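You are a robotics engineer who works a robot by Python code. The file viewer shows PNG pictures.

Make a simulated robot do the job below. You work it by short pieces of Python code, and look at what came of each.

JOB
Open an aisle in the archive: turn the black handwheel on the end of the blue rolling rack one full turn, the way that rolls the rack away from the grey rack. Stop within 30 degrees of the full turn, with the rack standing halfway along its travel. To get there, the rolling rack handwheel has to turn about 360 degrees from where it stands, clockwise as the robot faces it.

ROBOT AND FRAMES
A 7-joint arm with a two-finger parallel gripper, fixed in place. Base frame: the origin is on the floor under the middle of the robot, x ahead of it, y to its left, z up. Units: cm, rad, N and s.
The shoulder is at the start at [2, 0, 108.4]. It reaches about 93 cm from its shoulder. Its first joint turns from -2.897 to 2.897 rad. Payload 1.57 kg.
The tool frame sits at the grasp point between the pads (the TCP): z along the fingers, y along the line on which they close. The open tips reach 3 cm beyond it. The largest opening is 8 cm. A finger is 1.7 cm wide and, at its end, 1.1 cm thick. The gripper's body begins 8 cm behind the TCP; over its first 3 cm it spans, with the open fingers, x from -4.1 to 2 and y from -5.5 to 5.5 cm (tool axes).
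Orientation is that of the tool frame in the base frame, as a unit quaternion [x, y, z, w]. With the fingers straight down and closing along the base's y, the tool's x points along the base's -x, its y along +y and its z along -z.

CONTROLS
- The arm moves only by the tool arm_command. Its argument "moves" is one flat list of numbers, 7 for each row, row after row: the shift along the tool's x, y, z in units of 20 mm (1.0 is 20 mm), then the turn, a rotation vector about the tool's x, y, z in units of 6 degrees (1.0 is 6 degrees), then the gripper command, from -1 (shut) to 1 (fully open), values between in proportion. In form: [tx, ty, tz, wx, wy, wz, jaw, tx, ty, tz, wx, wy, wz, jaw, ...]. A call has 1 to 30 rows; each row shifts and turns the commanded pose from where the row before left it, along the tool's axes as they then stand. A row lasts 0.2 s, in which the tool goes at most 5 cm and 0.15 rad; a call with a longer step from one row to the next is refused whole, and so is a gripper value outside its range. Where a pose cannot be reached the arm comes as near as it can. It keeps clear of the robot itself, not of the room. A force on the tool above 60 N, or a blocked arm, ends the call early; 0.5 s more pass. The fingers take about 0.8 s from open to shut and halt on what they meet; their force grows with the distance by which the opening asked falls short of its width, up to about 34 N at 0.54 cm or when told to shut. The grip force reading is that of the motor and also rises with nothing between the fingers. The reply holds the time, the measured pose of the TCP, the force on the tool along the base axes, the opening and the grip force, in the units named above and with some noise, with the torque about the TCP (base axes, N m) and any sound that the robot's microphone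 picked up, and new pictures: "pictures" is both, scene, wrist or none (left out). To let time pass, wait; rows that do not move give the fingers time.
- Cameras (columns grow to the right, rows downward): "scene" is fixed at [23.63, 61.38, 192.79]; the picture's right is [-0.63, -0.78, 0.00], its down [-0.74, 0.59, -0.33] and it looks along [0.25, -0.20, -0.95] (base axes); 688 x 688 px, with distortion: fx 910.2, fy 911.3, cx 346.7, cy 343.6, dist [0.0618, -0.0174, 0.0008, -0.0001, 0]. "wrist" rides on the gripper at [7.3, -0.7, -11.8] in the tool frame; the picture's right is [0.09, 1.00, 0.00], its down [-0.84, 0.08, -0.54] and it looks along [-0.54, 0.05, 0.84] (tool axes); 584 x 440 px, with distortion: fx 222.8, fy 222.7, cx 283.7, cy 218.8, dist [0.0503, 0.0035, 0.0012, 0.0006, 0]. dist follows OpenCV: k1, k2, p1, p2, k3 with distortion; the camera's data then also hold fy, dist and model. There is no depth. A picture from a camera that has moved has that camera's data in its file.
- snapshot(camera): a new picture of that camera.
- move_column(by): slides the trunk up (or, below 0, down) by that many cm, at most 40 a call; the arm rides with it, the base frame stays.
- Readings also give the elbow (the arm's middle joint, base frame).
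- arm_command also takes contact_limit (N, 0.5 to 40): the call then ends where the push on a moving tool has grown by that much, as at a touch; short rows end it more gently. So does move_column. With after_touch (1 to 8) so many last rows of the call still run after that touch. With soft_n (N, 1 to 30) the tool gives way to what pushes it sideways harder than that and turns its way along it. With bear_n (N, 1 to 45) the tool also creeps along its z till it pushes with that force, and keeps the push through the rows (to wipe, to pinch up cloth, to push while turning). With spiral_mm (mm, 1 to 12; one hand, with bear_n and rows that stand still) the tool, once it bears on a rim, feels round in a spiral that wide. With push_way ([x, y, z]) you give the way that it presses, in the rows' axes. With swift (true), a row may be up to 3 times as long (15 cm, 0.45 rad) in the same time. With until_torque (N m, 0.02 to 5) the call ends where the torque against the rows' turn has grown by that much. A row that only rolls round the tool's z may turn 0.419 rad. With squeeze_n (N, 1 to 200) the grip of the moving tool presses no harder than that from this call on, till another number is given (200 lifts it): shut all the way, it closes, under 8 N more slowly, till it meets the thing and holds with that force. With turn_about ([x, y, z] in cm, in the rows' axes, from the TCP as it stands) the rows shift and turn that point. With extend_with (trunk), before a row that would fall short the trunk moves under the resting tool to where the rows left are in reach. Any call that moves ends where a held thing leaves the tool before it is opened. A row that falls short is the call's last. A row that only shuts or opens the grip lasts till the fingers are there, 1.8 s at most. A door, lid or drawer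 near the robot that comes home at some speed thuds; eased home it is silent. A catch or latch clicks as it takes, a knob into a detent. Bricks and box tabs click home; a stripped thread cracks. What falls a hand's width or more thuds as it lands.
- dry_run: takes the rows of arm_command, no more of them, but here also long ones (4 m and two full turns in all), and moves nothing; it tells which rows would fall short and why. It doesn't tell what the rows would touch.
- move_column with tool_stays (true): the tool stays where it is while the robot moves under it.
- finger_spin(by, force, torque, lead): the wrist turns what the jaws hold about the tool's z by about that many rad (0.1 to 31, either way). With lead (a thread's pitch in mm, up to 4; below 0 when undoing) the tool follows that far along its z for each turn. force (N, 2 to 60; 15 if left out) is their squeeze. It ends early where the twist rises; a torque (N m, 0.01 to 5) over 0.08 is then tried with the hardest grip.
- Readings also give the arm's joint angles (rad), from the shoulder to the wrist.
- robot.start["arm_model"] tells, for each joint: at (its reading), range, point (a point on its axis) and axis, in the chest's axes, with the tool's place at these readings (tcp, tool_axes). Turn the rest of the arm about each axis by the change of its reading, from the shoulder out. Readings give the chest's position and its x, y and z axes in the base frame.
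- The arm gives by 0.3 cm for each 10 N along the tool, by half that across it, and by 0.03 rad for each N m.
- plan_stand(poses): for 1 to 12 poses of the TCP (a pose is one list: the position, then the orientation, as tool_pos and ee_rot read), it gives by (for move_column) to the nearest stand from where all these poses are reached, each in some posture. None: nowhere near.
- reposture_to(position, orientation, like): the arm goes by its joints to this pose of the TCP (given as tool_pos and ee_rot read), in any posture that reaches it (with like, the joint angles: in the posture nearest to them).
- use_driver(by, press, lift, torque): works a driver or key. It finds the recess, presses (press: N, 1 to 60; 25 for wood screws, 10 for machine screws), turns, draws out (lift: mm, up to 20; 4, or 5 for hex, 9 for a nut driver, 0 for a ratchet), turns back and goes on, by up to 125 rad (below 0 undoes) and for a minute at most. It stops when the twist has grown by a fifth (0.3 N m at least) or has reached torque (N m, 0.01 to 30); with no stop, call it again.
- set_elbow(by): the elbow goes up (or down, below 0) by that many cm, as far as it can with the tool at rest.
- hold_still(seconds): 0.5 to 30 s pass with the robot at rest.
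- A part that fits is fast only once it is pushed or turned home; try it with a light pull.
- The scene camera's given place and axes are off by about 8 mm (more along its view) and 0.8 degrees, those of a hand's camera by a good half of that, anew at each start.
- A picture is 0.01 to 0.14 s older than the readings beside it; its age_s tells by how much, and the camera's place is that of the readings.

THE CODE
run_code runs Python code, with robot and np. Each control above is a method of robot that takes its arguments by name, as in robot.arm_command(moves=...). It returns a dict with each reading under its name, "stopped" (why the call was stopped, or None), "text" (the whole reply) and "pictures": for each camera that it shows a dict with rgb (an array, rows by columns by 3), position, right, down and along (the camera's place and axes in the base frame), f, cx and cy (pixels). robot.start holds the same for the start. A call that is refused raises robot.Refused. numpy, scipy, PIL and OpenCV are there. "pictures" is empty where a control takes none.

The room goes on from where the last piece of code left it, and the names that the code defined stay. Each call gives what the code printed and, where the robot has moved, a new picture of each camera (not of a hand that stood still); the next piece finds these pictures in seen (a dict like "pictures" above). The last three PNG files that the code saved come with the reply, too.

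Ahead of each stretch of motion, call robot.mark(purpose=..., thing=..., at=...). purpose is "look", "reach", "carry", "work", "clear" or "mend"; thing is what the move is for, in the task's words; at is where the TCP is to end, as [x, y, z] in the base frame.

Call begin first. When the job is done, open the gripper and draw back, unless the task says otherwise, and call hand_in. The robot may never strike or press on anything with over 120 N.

Request:
begin()

```text
The code runs in /workdir/runs/start0.
time_s: 0.0
tool_pos: [38.67, 25.81, 135.39]
ee_rot: [-0.001, 1.0, 0.0, -0.001]
force: [-0.9, 0.5, -0.5]
ft_torque: [0.0, 0.01, 0.04]
grip_width: 8.0
grasp_force: 0.0
joint angles: [-0.576, 0.332, 0.059, 0.834, -0.021, 1.976, 0.623]
elbow: [14.38, 8.39, 141.26]
trunk travel left (down, up): [-26.4, 21.6]
chest position: [0.03, 0.1, 108.4]
chest axes: [[1.0, 0.0004, 0.0], [-0.0004, 1.0, 0.0], [0.0, 0.0, 1.0]]
at 0 s; pictures: scene, wrist
```

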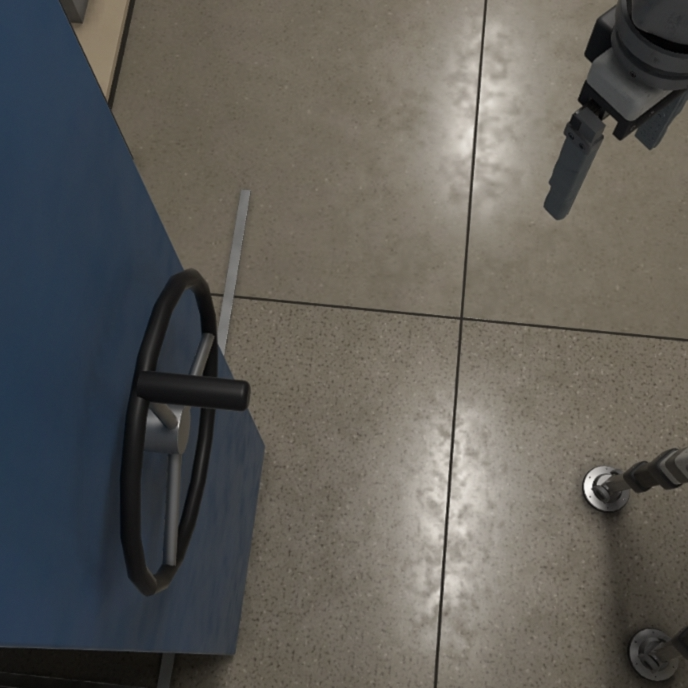

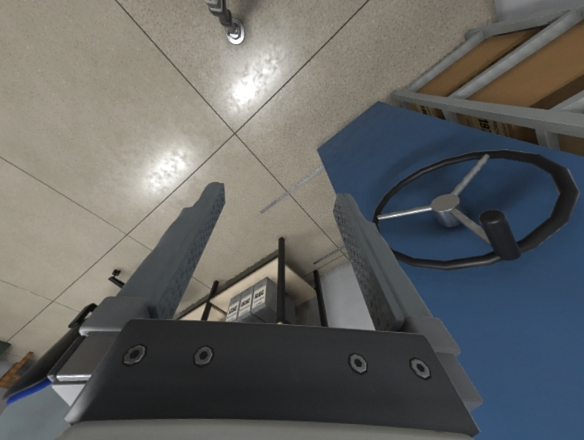

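```python
import cv2, json
from PIL import Image
s=robot.start
print(s.keys())
for k,v in s.items():
    if k not in('pictures','text'): print(k,v)
for c,p in s['pictures'].items():
    print(c,{k:v for k,v in p.items() if k!='rgb'})
sc=s['pictures']['scene']; wr=s['pictures']['wrist']
Image.fromarray(sc['rgb'][240:620,80:300]).resize((880,1520),Image.LANCZOS).save('sc.png')
Image.fromarray(wr['rgb'][120:300,350:584]).resize((234*5,900),Image.LANCZOS).save('wr.png')
```

```text
dict_keys(['stopped', 'text', 'time_s', 'tool_pos', 'ee_rot', 'force', 'ft_torque', 'grip_width', 'grasp_force', 'joint angles', 'elbow', 'trunk travel left (down, up)', 'chest position', 'chest axes', 'pictures', 'arm_model'])
stopped None
time_s 0.0
tool_pos [38.67, 25.81, 135.39]
ee_rot [-0.001, 1.0, 0.0, -0.001]
force [-0.9, 0.5, -0.5]
ft_torque [0.0, 0.01, 0.04]
grip_width 8.0
grasp_force 0.0
joint angles [-0.576, 0.332, 0.059, 0.834, -0.021, 1.976, 0.623]
elbow [14.38, 8.39, 141.26]
trunk travel left (down, up) [-26.4, 21.6]
chest position [0.03, 0.1, 108.4]
chest axes [[1.0, 0.0004, 0.0], [-0.0004, 1.0, 0.0], [0.0, 0.0, 1.0]]
arm_model {'at': [-0.57526, 0.33196, 0.06004, 0.83444, -0.02129, 1.97554, 0.62308], 'range': [[-2.86234, 2.86234], [-1.46608, 2.05949], [-2.56563, 2.56563], [0.03491, 2.56563], [-2.86234, 2.86234], [-2.00713, 2.00713], [-3.00197, 3.00197]], 'point': [[2.0, 0.0, -14.0], [2.0, 0.0, 0.0], [4.95, 1.91, 10.21], [14.44, 8.31, 32.92], [21.51, 13.31, 40.35], [38.76, 25.72, 49.46], [38.76, 25.72, 42.46]], 'axis': [[0.0, 0.0, -1.0], [-0.544, 0.8391, 0.0], [0.2735, 0.1773, 0.9454], [-0.5907, 0.8067, 0.0196], [0.7461, 0.5368, 0.3939], [-0.584, 0.8118, 0.0], [0.0001, 0.0, -1.0]], 'slides': [False, False, False, False, False, False, False], 'tcp': [38.76, 25.72, 26.96], 'tool_axes':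 [[-1.0, -0.0006, -0.0001], [-0.0006, 1.0, 0.0], [0.0001, 0.0, -1.0]]}
scene {'position': array([ 23.63,  61.38, 192.79]), 'right': array([-0.6285, -0.7778,  0.    ]), 'down': array([-0.7355,  0.5943, -0.3254]), 'along': array([ 0.2531, -0.2045, -0.9456]), 'f': 910.2, 'cx': 346.7, 'cy': 343.6, 'fy': 911.3, 'dist': array([ 0.0618, -0.0174,  0.0008, -0.0001,  0.    ]), 'model': 'radial', 'age_s': 0.062}
wrist {'position': array([ 31.58,  25.17, 147.07]), 'right': array([-9.400e-02,  9.956e-01,  8.000e-04]), 'down': array([0.8362, 0.0785, 0.5428]), 'along': array([ 0.5402,  0.0517, -0.8399]), 'f': 222.8, 'cx': 283.7, 'cy': 218.8, 'fy': 222.7, 'dist': array([0.0503, 0.0035, 0.0012, 0.0006, 0.    ]), 'model': 'radial', 'age_s': 0.015}
at 0 s; pictures: sc.png, wr.png
```

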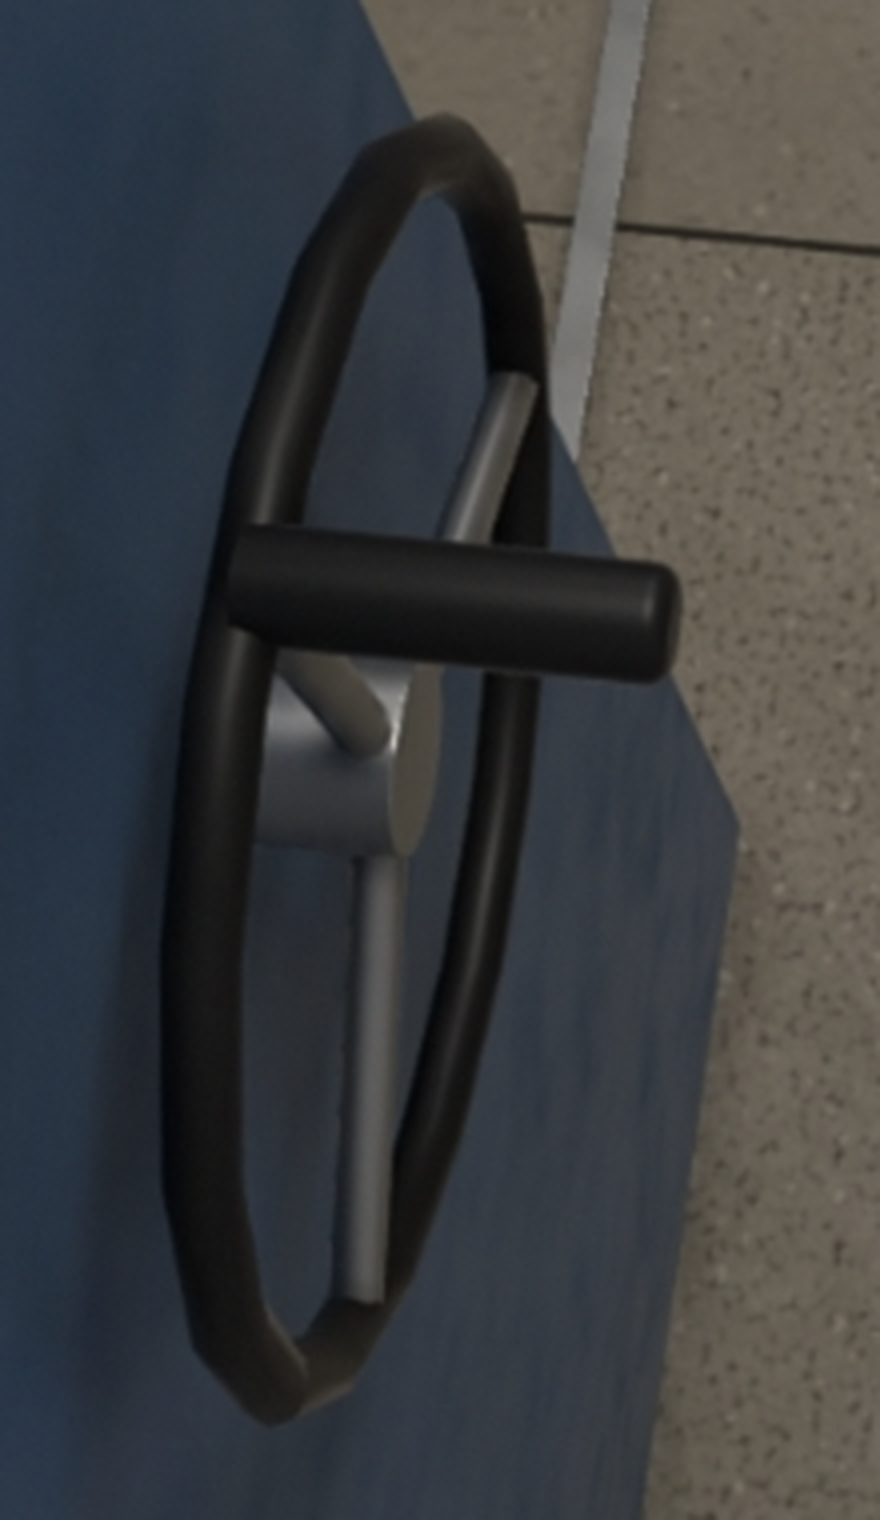

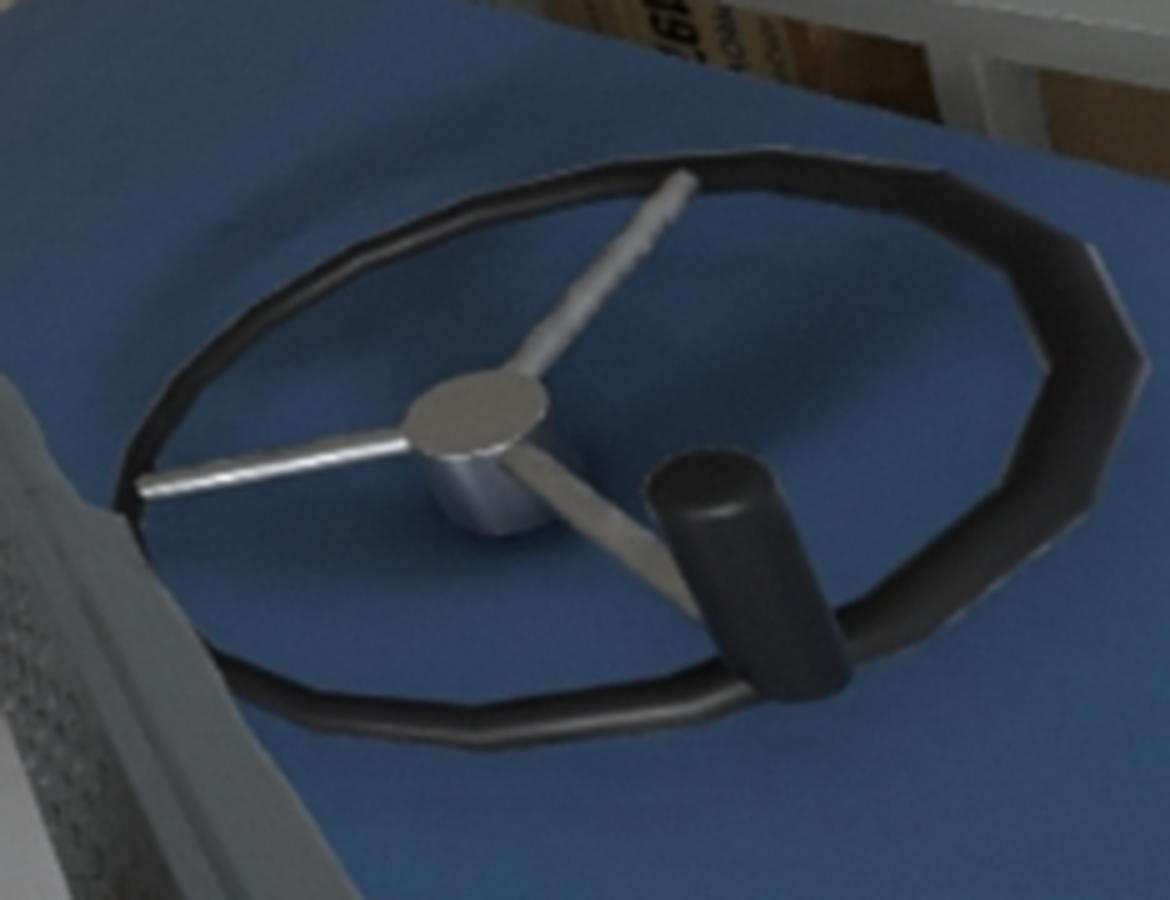

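```python
from scipy.spatial.transform import Rotation as Rot
from scipy.optimize import least_squares
np.set_printoptions(precision=3,suppress=True)
def K(c): return np.array([[c['f'],0,c['cx']],[0,c['fy'],c['cy']],[0,0,1.]])
def Rc(c): return np.array([c['right'],c['down'],c['along']])
def ray(c,uv):
    p=cv2.undistortPoints(np.array([[uv]],float),K(c),np.array(c['dist']))[0,0]
    d=Rc(c).T@np.array([p[0],p[1],1]); return np.array(c['position']),d/np.linalg.norm(d)
def proj(c,P):
    P=np.atleast_2d(P); X=(P-c['position'])@Rc(c).T
    return cv2.projectPoints(X,np.zeros(3),np.zeros(3),K(c),np.array(c['dist']))[0][:,0]
def tri(obs):
    A=np.zeros((3,3));b=np.zeros(3);rs=[ray(c,uv) for c,uv in obs]
    for o,d in rs:
        M=np.eye(3)-np.outer(d,d);A+=M;b+=M@o
    P=np.linalg.solve(A,b)
    return P,[np.linalg.norm(np.cross(P-o,d)) for o,d in rs]
def onz(c,uv,z=0):
    o,d=ray(c,uv);return o+d*(z-o[2])/d[2]
S=lambda x,y:(80+x/4-.5,240+y/4-.5)
W=lambda x,y:(350+x/5-.5,120+y/5-.5)
pts={'tip':(S(668,622),W(711,483)),'hbase':(S(240,575),W(790,665)),'hub':(S(413,755),W(476,413)),'sA':(S(515,380),W(143,487)),'sB':(S(358,1298),W(685,178))}
P={}
for k,(a,b) in pts.items():
    P[k],e=tri([(sc,a),(wr,b)]);print(k,P[k],np.array(e))
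for uv in [(264,447),(235,655),(246,191),(222,350),(165,686)]: print(uv,onz(sc,uv))
for uv in [(318,149),(380,101),(261,211),(322,169)]: print(uv,onz(wr,uv))
print(tri([(sc,(264,447)),(wr,(318,149))]),tri([(sc,(235,655)),(wr,(380,101))]),tri([(sc,(246,191)),(wr,(261,211))]),tri([(sc,(462,318)),(wr,(235,133))]))
Image.fromarray(wr['rgb']).resize((584*2,880),Image.LANCZOS).save('wr.png')
Image.fromarray(sc['rgb']).resize((688*2,688*2),Image.LANCZOS).save('sc.png')
```

```text
tip [ 45.19   54.861 120.322] [0.44 0.44]
hbase [ 51.513  61.136 120.001] [0.278 0.278]
hub [ 50.676  60.439 105.489] [0.382 0.382]
sA [59.503 52.06  98.689] [0.325 0.325]
sB [42.453 69.625 98.029] [0.46 0.46]
(264, 447) [68.136 48.308  0.   ]
(235, 655) [38.311 78.088  0.   ]
(246, 191) [119.978  14.231   0.   ]
(222, 350) [91.553 42.28   0.   ]
(165, 686) [42.422 92.082  0.   ]
(318, 149) [70.212 51.343  0.   ]
(380, 101) [40.43 81.82  0.  ]
(261, 211) [120.693  16.189   0.   ]
(322, 169) [83.277 56.502  0.   ]
(array([65.94 , 49.081, 13.092]), [np.float64(0.8121544264769253), np.float64(0.8121544264769134)]) (array([38.557, 77.123, 11.941]), [np.float64(1.153921603655104), np.float64(1.1539216036551145)]) (array([114.928,  16.713,   9.789]), [np.float64(0.15795310852906871), np.float64(0.15795310852907887)]) (array([60.841,  1.15 , 16.78 ]), [np.float64(0.7018323112651103), np.float64(0.7018323112651254)])
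at 0 s; pictures: wr.png, sc.png
```

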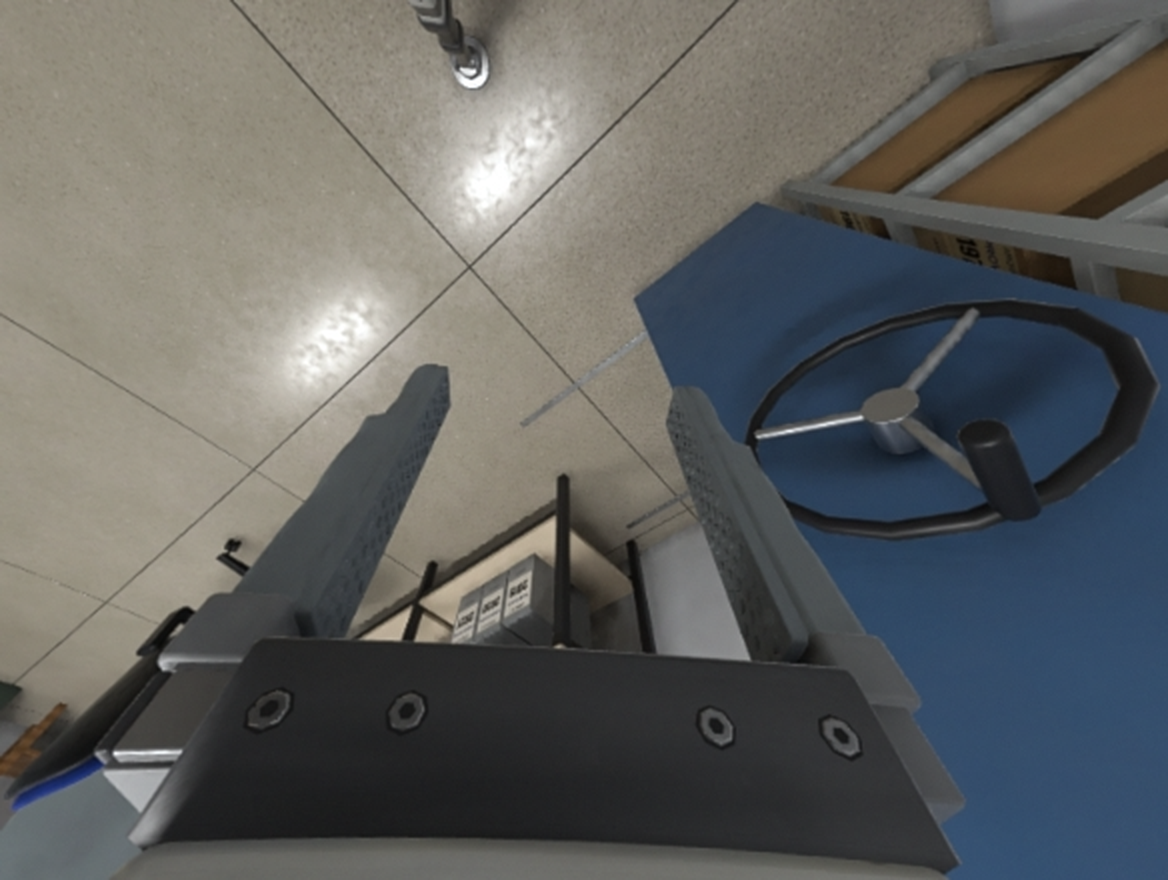

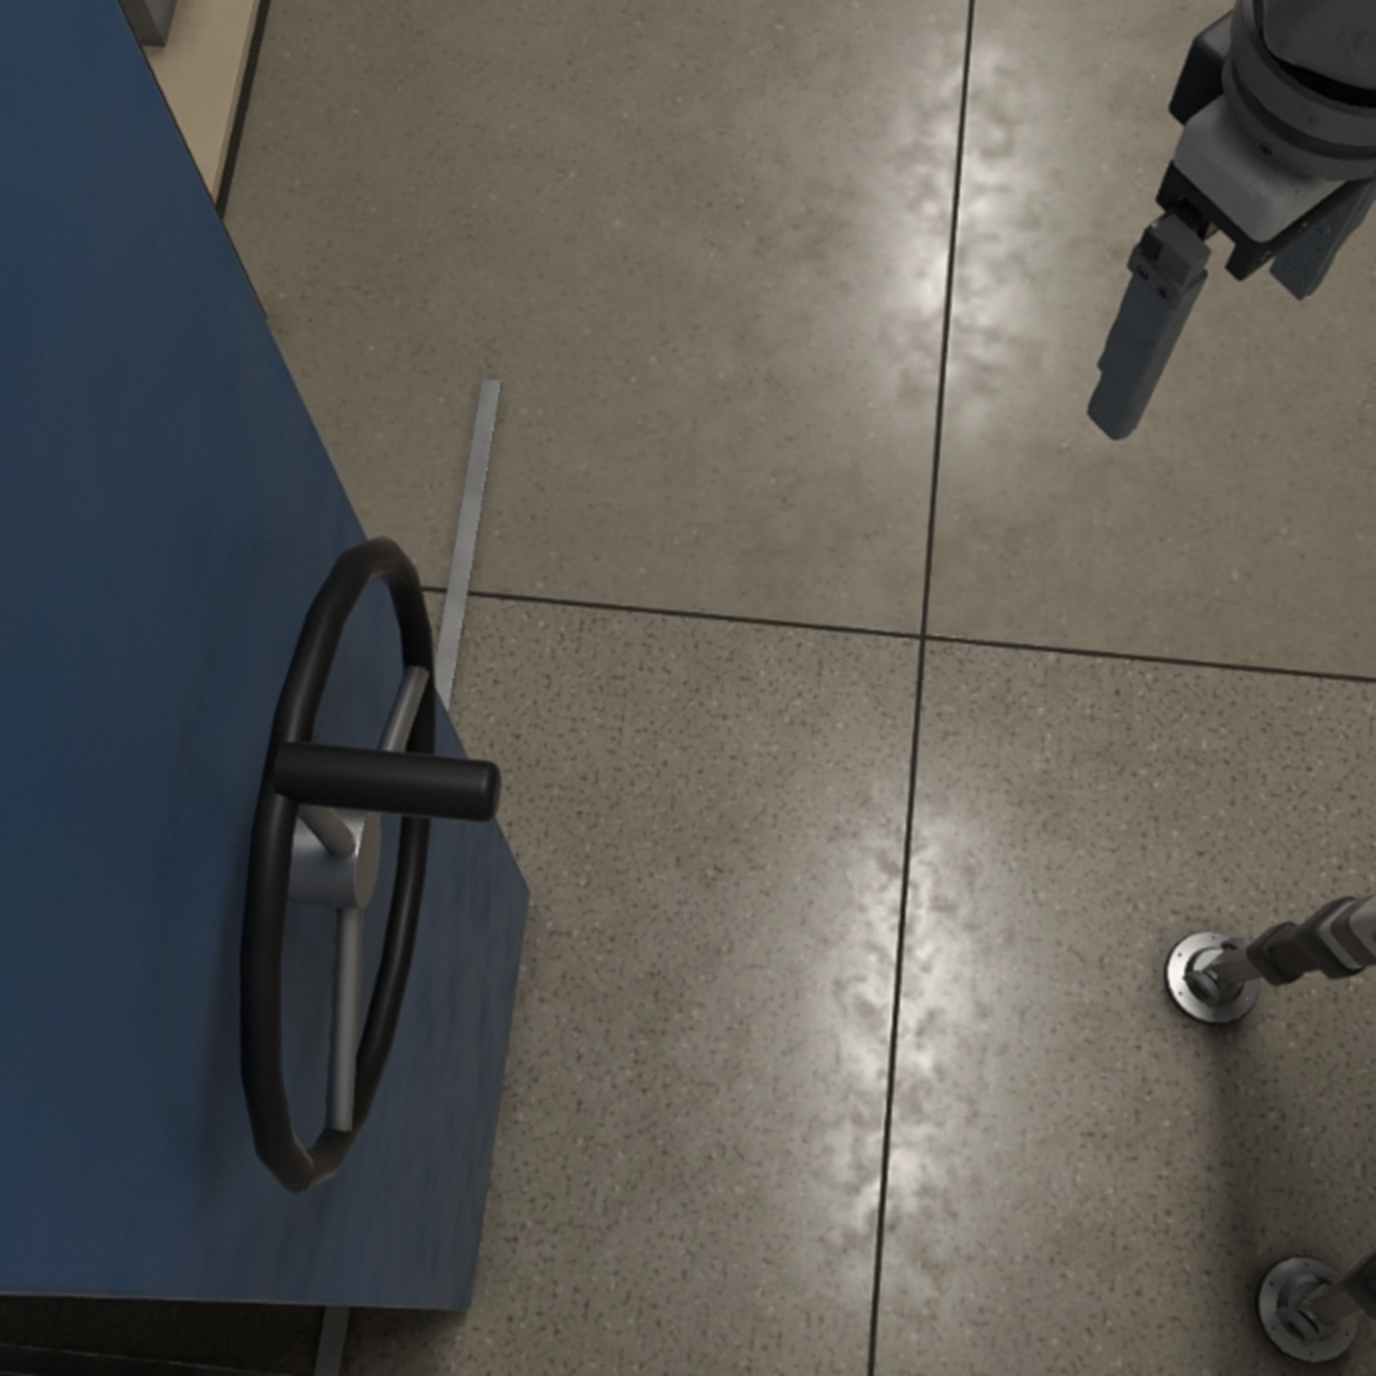

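```python
def adj(c,d):
    c2=dict(c);R=Rot.from_rotvec(d[3:6]).as_matrix()
    c2['position']=np.array(c['position'])+d[:3]
    for k in('right','down','along'):c2[k]=R@np.array(c[k])
    return c2
H=lambda x,y:(x/2-.5,y/2-.5)
floor=[(H(923,636),H(470,266)),(H(492,380),H(522,425))]
cor=[(H(530,890),H(635,298)),(H(469,1310),H(757,203))]
def frame(a): 
    n=np.array([np.cos(a),np.sin(a),0]);u=np.array([np.sin(a),-np.cos(a),0]);return n,u
Z=np.array([0,0,1.])
def res(x):
    c1=adj(sc,x[:6]);c2=adj(wr,x[6:12]);C=x[12:15];a,R,th,L,Rs,ds,db=x[15:22];n,u=frame(a)
    rad=lambda t:np.sin(t)*u+np.cos(t)*Z
    M={'hub':C,'tip':C+R*rad(th)-L*n,'hbase':C+R*rad(th)+db*n,'sA':C+Rs*rad(th+2*np.pi/3)+ds*n,'sB':C+Rs*rad(th-2*np.pi/3)+ds*n}
    r=[x[:3]/.7,x[3:6]/.011,x[6:9]/.35,x[9:12]/.006]
    for k in M:
        w=1/2.5 if k=='hbase' else 1/.7
        r+=[(proj(c1,M[k])[0]-pts[k][0])*w*.7,(proj(c2,M[k])[0]-pts[k][1])*w]
    for i,(p,q) in enumerate(floor):
        X=np.r_[x[22+2*i:24+2*i],0];r+=[(proj(c1,X)[0]-p)/.7,(proj(c2,X)[0]-q)/.7]
    X=x[26:29]
    for X_,(p,q) in zip([X,X-u*x[29]],cor): r+=[(proj(c1,X_)[0]-p)/.7,(proj(c2,X_)[0]-q)/.7]
    # floor seams along u and n
    X0=np.r_[x[22:24],0]
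    for c,uv,v in[(c1,H(972,2),n),(c1,H(872,1374),n),(c1,H(1374,680),u),(c1,H(425,589),u),(c2,H(735,2),n),(c2,H(104,603),n),(c2,H(234,2),u)]:
        r.append([(onz(c,uv)-X0)@v/(.3 if c is c1 else 1)])
    # upright edges of the rack
    for X_,c,uv in[(X,c1,H(120,2)),(X-u*x[29],c1,H(2,1294)),(X-u*x[29],c2,H(1166,311))]:
        o,d=ray(c,uv);m=np.cross(d,Z);m/=np.linalg.norm(m);r.append([(X_-o)@m/.2])
    return np.concatenate(r)
x0=np.r_[np.zeros(12),P['hub'],np.pi/4,14.5,0,8,14,.5,1,63,-4,120,15,68,49,4,42]
f=least_squares(res,x0);x=f.x;sd=np.sqrt(np.diag(np.linalg.inv(f.jac.T@f.jac)))
print(f.cost,len(f.fun));print(x[:12]);print(x[12:22],sd[12:22]);print(x[22:]);print(f.fun)
C=x[12:15];a,R,th,L=x[15:19];n,u=frame(a)
tip=C+R*(np.sin(th)*u+np.cos(th)*Z)-L*n;print(tip,np.degrees(a))
Rg=Rot.from_matrix(np.c_[-Z,np.cross(n,-Z),n]);print(Rg.as_quat())
def rows(p0,R0,poses,jaw):
    out=[];p=np.array(p0,float);Rr=R0
    js=np.broadcast_to(jaw,len(poses))
    for (q,Rq),j in zip(poses,js):
        out+=list(Rr.inv().apply(q-p)/2)+list((Rr.inv()*Rq).as_rotvec()/np.radians(6))+[float(j)]
        p=q;Rr=Rq
    return [float(v) for v in out]
p0=np.array(s['tool_pos']);R0=Rot.from_quat(s['ee_rot'])
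for k in(10,30):
    poses=[(tip-8*n,Rg),(tip+3*n,Rg)]+[(C-(L-3)*n+R*(np.sin(t)*u+np.cos(t)*Z)+u*k*t/2/np.pi,Rg) for t in np.linspace(0,2*np.pi,25)[1:]]
    print(robot.dry_run(moves=rows(p0,R0,poses,1))['text'])
```

```text
4.516913564644378 58
[ 0.346 -0.078 -0.193  0.012 -0.009  0.    -0.087  0.02   0.072  0.002
 -0.004  0.001]
[ 51.708  61.482 104.573   0.783  15.294   0.002   8.19   14.394   0.561
   0.715] [0.445 0.547 0.604 0.006 0.228 0.004 0.159 0.171 0.113 0.295]
[ 65.775  -1.972 122.551  16.228  69.989  50.32    2.757  41.934]
[ 0.494 -0.112 -0.275  1.06  -0.832  0.015 -0.247  0.056  0.205  0.363
 -0.601  0.138 -0.103  0.367 -0.666  0.202 -0.354 -0.464  0.153 -0.779
  0.19   0.183  0.309  0.315  0.269  0.022 -0.114  0.127  0.283  0.177
  0.393  0.897  0.319  0.281  0.186  0.28   0.057  0.078 -0.023  0.337
 -0.611  0.292 -0.656  0.516  0.123 -0.389  0.272 -1.005 -0.162 -0.17
 -0.182 -0.322 -0.219 -0.032  0.291  0.203  0.044 -0.202]
[ 45.916  55.69  119.867] 44.83627778568754
[-0.27   0.654  0.27   0.654]
would fall short: row 4, 5, 6, 7, 8, 9, 10, 11, 12, 13, 14, 15, 16, 17, 18, 19, 20, 21, 22 (row 4: joint 5 at its end (1 is at the shoulder); short by 2.9 cm and 0.0 rad; another posture of the arm reaches the last pose; with extend_with the robot looks for a place from which the rows are in reach)
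would fall short: row 4, 5, 6, 7, 8, 9, 10, 11, 12, 13, 14, 15, 16, 17, 18, 19, 20, 21, 22, 23 (row 4: joint 5 at its end (1 is at the shoulder); short by 3.9 cm and 0.0 rad; another posture of the arm reaches the last pose; with extend_with the robot looks for a place from which the rows are in reach)
at 0 s; pictures: scene, wrist
```

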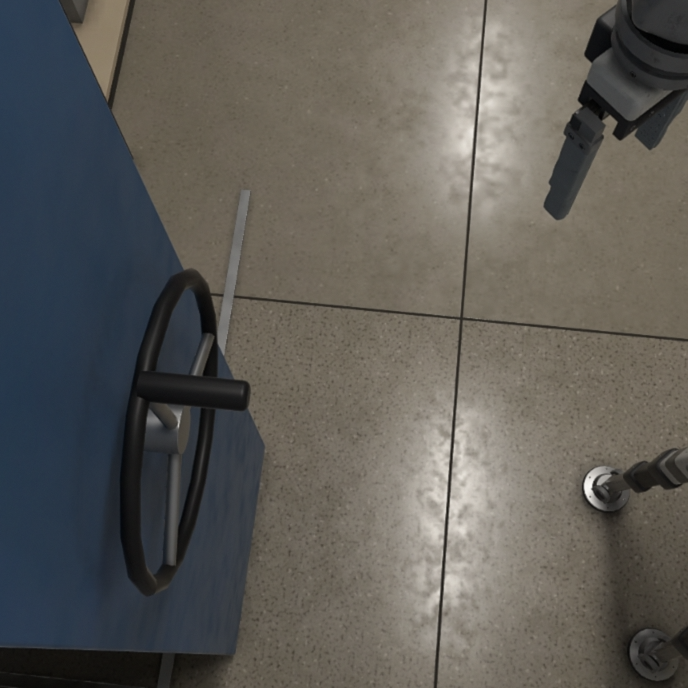

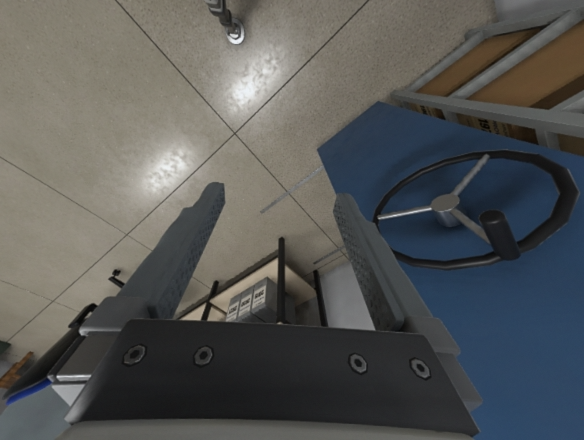

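```python
am=s['arm_model'];AT=np.array(am['at']);RG=np.array(am['range']);PT=np.array(am['point']);AX=np.array(am['axis']);AX/=np.linalg.norm(AX,axis=1)[:,None]
chest=np.array(s['chest position'])
def fk(q,ch=chest):
    Rm=np.eye(3);t=np.zeros(3);js=[]
    for i in range(7):
        js.append(Rm@PT[i]+t+ch)
        Ri=Rot.from_rotvec(AX[i]*(q[i]-AT[i])).as_matrix()
        t=t+Rm@(PT[i]-Ri@PT[i]);Rm=Rm@Ri
    return Rm@np.array(am['tcp'])+t+ch,Rot.from_matrix(Rm@np.array(am['tool_axes']).T),np.array(js)
def ik(p,Rr,q0,ch=chest,w=.05):
    def r(q):
        a,b,_=fk(q,ch);return np.r_[a-p,30*(b*Rr.inv()).as_rotvec(),w*(q-q0)]
    f=least_squares(r,np.clip(q0,RG[:,0]+.01,RG[:,1]-.01),bounds=(RG[:,0],RG[:,1]));return f.x,np.linalg.norm(f.fun[:6])
q,e=ik(tip-8*n,Rg,np.array([-.9,.5,0,1.6,0,-.6,0]));print(q,e,fk(q)[2][3]);qpre=q
for k in (20,):
    q=qpre
    for t in np.linspace(0,2*np.pi,13):
        q,e=ik(C-(L-3)*n+R*(np.sin(t)*u+np.cos(t)*Z)+u*k*t/2/np.pi,Rg,q);print(round(np.degrees(t)),q,round(e,3),fk(q)[2][3])
print('joint path')
jp=[]
for t in np.linspace(0,1,9)[1:]:
    a_,b_,_=fk(AT+(qpre-AT)*t);jp.append((a_,b_));print(t,a_,(a_-tip)@n,(a_-tip)@u,b_.apply([0,0,1]))
for k in(10,20,35):
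    poses=jp+[(tip+3*n,Rg)]+[(C-(L-3)*n+R*(np.sin(t)*u+np.cos(t)*Z)+u*k*t/2/np.pi,Rg) for t in np.linspace(0,2*np.pi,21)[1:]]
    print(robot.dry_run(moves=rows(p0,R0,poses,1))['text'])
```

```text
[-1.012  0.313 -0.022  2.047  0.289 -0.809 -0.195] 0.0001037602267292677 [  9.698  12.206 141.599]
0 [-0.972  0.56  -0.032  1.64   0.272 -0.644 -0.202] 0.0 [ 14.533  18.211 137.092]
30 [-0.763  0.573  0.005  1.686 -0.025 -0.689  0.016] 0.0 [ 18.211  15.581 136.791]
60 [-0.62   0.68   0.007  1.69  -0.218 -0.811  0.147] 0.0 [ 22.617  14.816 134.23 ]
90 [-0.558  0.842 -0.006  1.66  -0.281 -0.951  0.17 ] 0.0 [ 26.747  15.517 129.823]
120 [-0.565  1.007 -0.005  1.616 -0.252 -1.067  0.128] 0.0 [ 29.273  17.352 124.761]
150 [-0.623  1.127  0.018  1.581 -0.167 -1.141  0.054] 0.0 [ 29.587  19.987 120.755]
180 [-0.711  1.171  0.057  1.573 -0.054 -1.171 -0.032] 0.0 [ 28.043  22.749 119.257]
210 [-0.797  1.126  0.1    1.596  0.063 -1.155 -0.116] 0.0 [ 25.515  24.625 120.829]
240 [-0.852  1.003  0.13   1.64   0.157 -1.089 -0.183] 0.0 [ 22.877  24.599 124.915]
270 [-0.853  0.836  0.138  1.685  0.197 -0.972 -0.216] 0.0 [ 20.731  22.246 130.018]
300 [-0.784  0.676  0.133  1.706  0.144 -0.822 -0.182] 0.0 [ 19.529  18.206 134.351]
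330 [-0.631  0.578  0.146  1.685 -0.045 -0.686 -0.045] 0.0 [ 19.907  13.792 136.693]
360 [-0.423  0.581  0.19   1.615 -0.344 -0.624  0.177] 0.0 [ 22.326   9.954 136.658]
joint path
0.125 [ 42.043  32.286 131.216] -19.248305318385064 13.86591623851309 [ 0.133  0.15  -0.98 ]
0.25 [ 44.146  38.457 127.702] -13.406342553518435 10.973043884892231 [ 0.247  0.305 -0.92 ]
0.375 [ 45.235  43.871 124.857] -8.816318042837983 7.901068064550449 [ 0.347  0.45  -0.823]
0.5 [ 45.485  48.146 122.677] -5.625899028831944 5.0458362760578055 [ 0.436  0.572 -0.695]
0.625 [ 45.05   51.    121.125] -3.921395417989498 2.7158445756794496 [ 0.519  0.661 -0.542]
0.75 [ 44.03   52.274 120.158] -3.7464380212338018 1.092966767407116 [ 0.595  0.713 -0.371]
0.875 [ 42.444  51.931 119.743] -5.112623126358426 0.21799494495217045 [ 0.661  0.726 -0.189]
1.0 [ 40.243  50.05  119.867] -7.9999412567247745 3.312553790648476e-05 [ 0.709  0.705 -0.   ]
every row is in reach
every row is in reach
every row is in reach
at 0 s; pictures: scene, wrist
```

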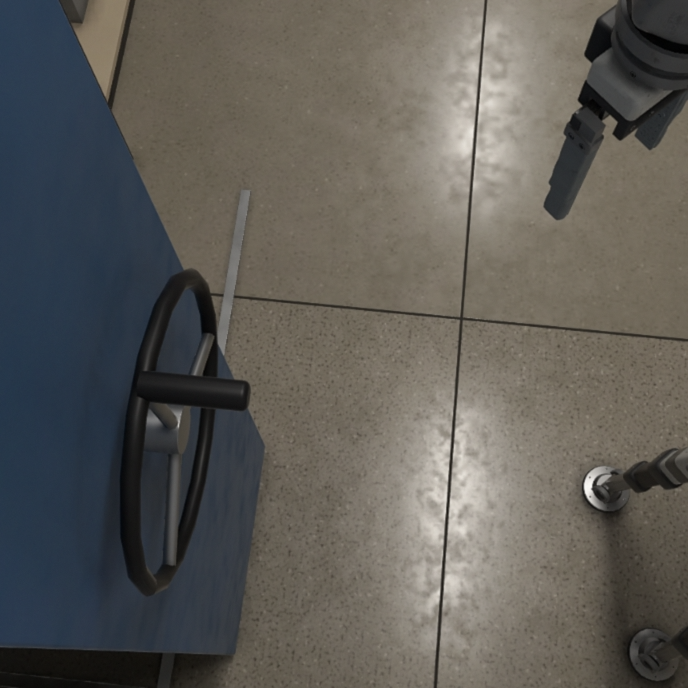

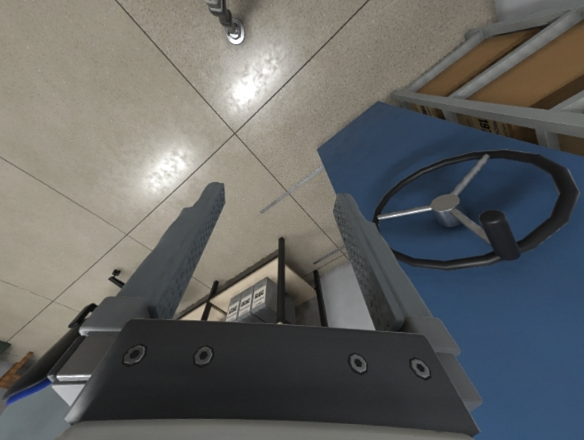

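```python
def appr(t,tip):
    ql=AT+(qpre-AT)*t;a_,b_,_=fk(ql)
    n0=(p0-tip)@n;z0=p0[2]-tip[2]
    nd=n0+(-6.5-n0)*t; zd=z0*(1-t)**1.6
    def r(v):
        q=ql.copy();q[[1,3,5]]=v;a2,b2,_=fk(q)
        return [(a2-tip)@n-nd,a2[2]-tip[2]-zd,10*(v.sum()-ql[[1,3,5]].sum())]
    v=least_squares(r,ql[[1,3,5]]).x;q=ql.copy();q[[1,3,5]]=v
    return fk(q)[:2],q
ap=[]
for t in np.linspace(0,1,17)[1:]:
    ps,q=appr(t,tip);ap.append(ps);print(round(t,2),ps[0],np.array([(ps[0]-tip)@n,(ps[0]-tip)@u]),ps[1].apply([0,0,1]),q)
m=np.array(rows(p0,R0,ap,1)).reshape(-1,7);print(np.linalg.norm(m[:,:3],axis=1)*2,np.linalg.norm(m[:,3:6],axis=1)*np.radians(6))
for k in(10,30):
    poses=ap+[(tip+3*n,Rg)]+[(C-(L-3)*n+R*(np.sin(t)*u+np.cos(t)*Z)+u*k*t/2/np.pi,Rg) for t in np.linspace(0,2*np.pi,13)[1:]]
    print(robot.dry_run(moves=rows(p0,R0,poses,1))['text'])
```

```text
0.06 [ 38.536  27.692 133.867] [-24.975  14.651] [ 0.072  0.07  -0.995] [-0.603  0.252  0.055  1.002 -0.002  1.788  0.572]
0.12 [ 38.359  29.616 132.404] [-23.743  13.161] [ 0.137  0.145 -0.98 ] [-0.63   0.189  0.05   1.144  0.017  1.61   0.521]
0.19 [ 38.19   31.533 131.002] [-22.512  11.683] [ 0.197  0.222 -0.955] [-0.657  0.137  0.045  1.271  0.037  1.436  0.47 ]
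0.25 [ 38.045  33.426 129.664] [-21.28   10.239] [ 0.252  0.299 -0.92 ] [-0.684  0.094  0.039  1.387  0.056  1.263  0.418]
0.31 [ 37.941  35.277 128.39 ] [-20.048   8.852] [ 0.303  0.374 -0.876] [-0.712  0.06   0.034  1.494  0.076  1.091  0.367]
0.38 [ 37.894  37.071 127.185] [-18.817   7.547] [ 0.351  0.445 -0.824] [-0.739  0.036  0.029  1.593  0.095  0.917  0.316]
0.44 [ 37.92   38.792 126.05 ] [-17.585   6.345] [ 0.396  0.51  -0.763] [-0.766  0.02   0.024  1.683  0.114  0.743  0.265]
0.5 [ 38.03   40.428 124.988] [-16.353   5.262] [ 0.44   0.568 -0.696] [-0.793  0.015  0.019  1.764  0.134  0.567  0.214]
0.56 [ 38.231  41.973 124.003] [-15.122   4.309] [ 0.482  0.618 -0.622] [-0.821  0.021  0.014  1.836  0.153  0.39   0.163]
0.62 [ 38.522  43.427 123.099] [-13.89    3.483] [ 0.522  0.658 -0.543] [-0.848  0.038  0.008  1.898  0.173  0.212  0.112]
0.69 [ 38.895  44.799 122.281] [-12.658   2.773] [ 0.562  0.688 -0.459] [-0.875  0.065  0.003  1.949  0.192  0.034  0.06 ]
0.75 [ 39.33   46.109 121.556] [-11.427   2.151] [ 0.6    0.709 -0.372] [-0.903  0.104 -0.002  1.987  0.211 -0.142  0.009]
0.81 [ 39.797  47.386 120.933] [-10.195   1.575] [ 0.634  0.72  -0.282] [-0.93   0.153 -0.007  2.011  0.231 -0.315 -0.042]
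0.88 [ 40.26   48.667 120.424] [-8.963  0.992] [ 0.665  0.723 -0.189] [-0.957  0.211 -0.012  2.021  0.25  -0.483 -0.093]
0.94 [ 40.677  49.994 120.051] [-7.732  0.345] [ 0.689  0.718 -0.095] [-0.984  0.277 -0.017  2.016  0.27  -0.642 -0.144]
1.0 [ 41.005  51.411 119.867] [-6.5   -0.428] [0.706 0.708 0.   ] [-1.012  0.347 -0.022  1.994  0.289 -0.79  -0.195]
[2.424 2.424 2.38  2.323 2.25  2.162 2.062 1.954 1.843 1.736 1.64  1.559
 1.496 1.454 1.441 1.466] [0.13  0.126 0.123 0.12  0.117 0.115 0.112 0.109 0.108 0.106 0.106 0.106
 0.107 0.108 0.109 0.109]
every row is in reach
every row is in reach
at 0 s; pictures: scene, wrist
```

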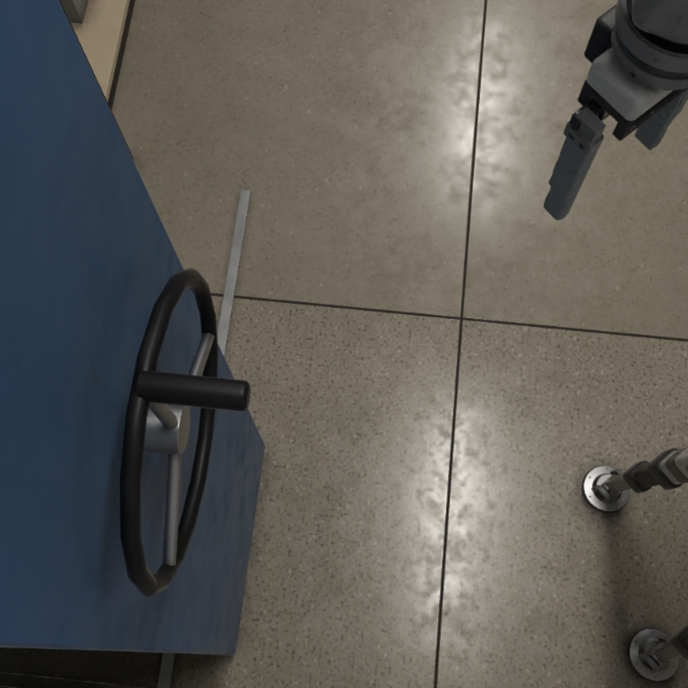

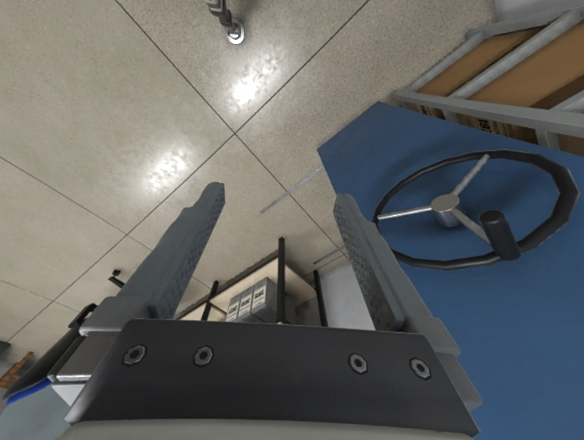

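```python
robot.mark(purpose='reach',thing='black handwheel of the blue rolling rack',at=[float(v) for v in ap[12][0]])
r1=robot.arm_command(moves=rows(p0,R0,ap[:13],1),pictures='both');print(r1['text'])
pc,Rcmd=ap[12]
w1=r1['pictures']['wrist'];s1=r1['pictures']['scene']
print(proj(w1,np.array([tip,C])))
Image.fromarray(w1['rgb']).resize((584*2,880),Image.LANCZOS).save('wr.png')
```

```text
time_s: 3.3
tool_pos: [39.82, 47.33, 121.0]
ee_rot: [-0.273, 0.753, 0.286, 0.526]
force: [-0.1, 0.3, 0.4]
ft_torque: [-0.02, -0.02, -0.01]
grip_width: 8.0
grasp_force: 0.1
joint angles: [-1.243, 0.164, -0.351, 2.005, 0.105, -0.302, 0.119]
elbow: [6.09, 8.02, 143.48]
joints allow a turn about the tool's z of: [5.411, -1.222]
trunk travel left (down, up): [-26.4, 21.6]
chest position: [0.03, 0.09, 108.4]
chest axes: [[1.0, 0.0, 0.0], [0.0, 1.0, 0.0001], [0.0, -0.0001, 1.0]]
[[294.76  178.477]
 [283.309  37.592]]
at 3 s; pictures: scene, wrist, wr.png
```

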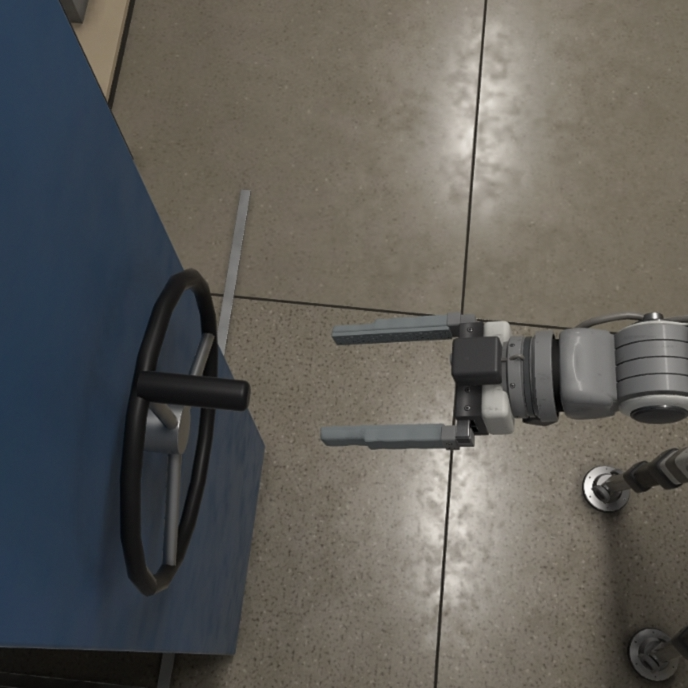

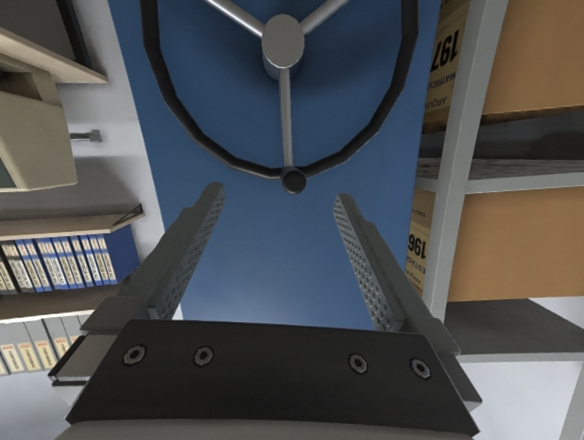

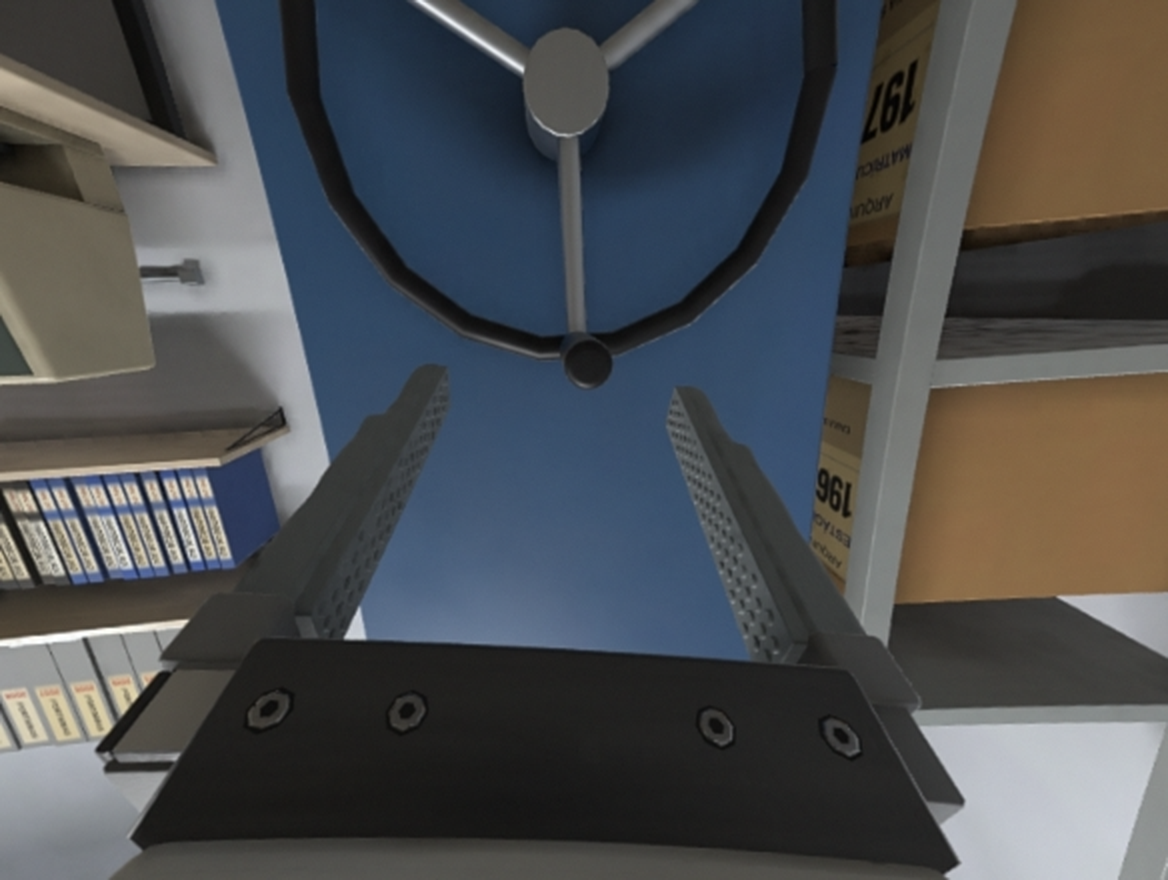

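```python
def crop(c,x0,y0,x1,y1,z,name,g=1.):
    im=(255*(c['rgb'][y0:y1,x0:x1]/255.)**g).astype(np.uint8)
    Image.fromarray(im).resize(((x1-x0)*z,(y1-y0)*z),Image.BICUBIC).save(name)
crop(w1,190,0,370,220,6,'a.png',.7);crop(s1,220,310,400,460,7,'b.png',.7)
Rt=Rot.from_quat(r1['ee_rot']);pt=np.array(r1['tool_pos'])
ft=np.array([pt+Rt.apply([0,y,3]) for y in(-4,4)])
print((proj(adj(sc,x[:6]),ft)-[220,310]+.5)*7,(proj(sc,ft)-[220,310]+.5)*7,(proj(w1,ft)-[190,0]+.5)*6)
```

```text
[[846.657 233.827]
 [782.506 848.27 ]] [[744.674 215.159]
 [677.194 826.162]] [[ 236.038 1141.436]
 [ 895.422 1195.985]]
at 3 s; pictures: a.png, b.png
```

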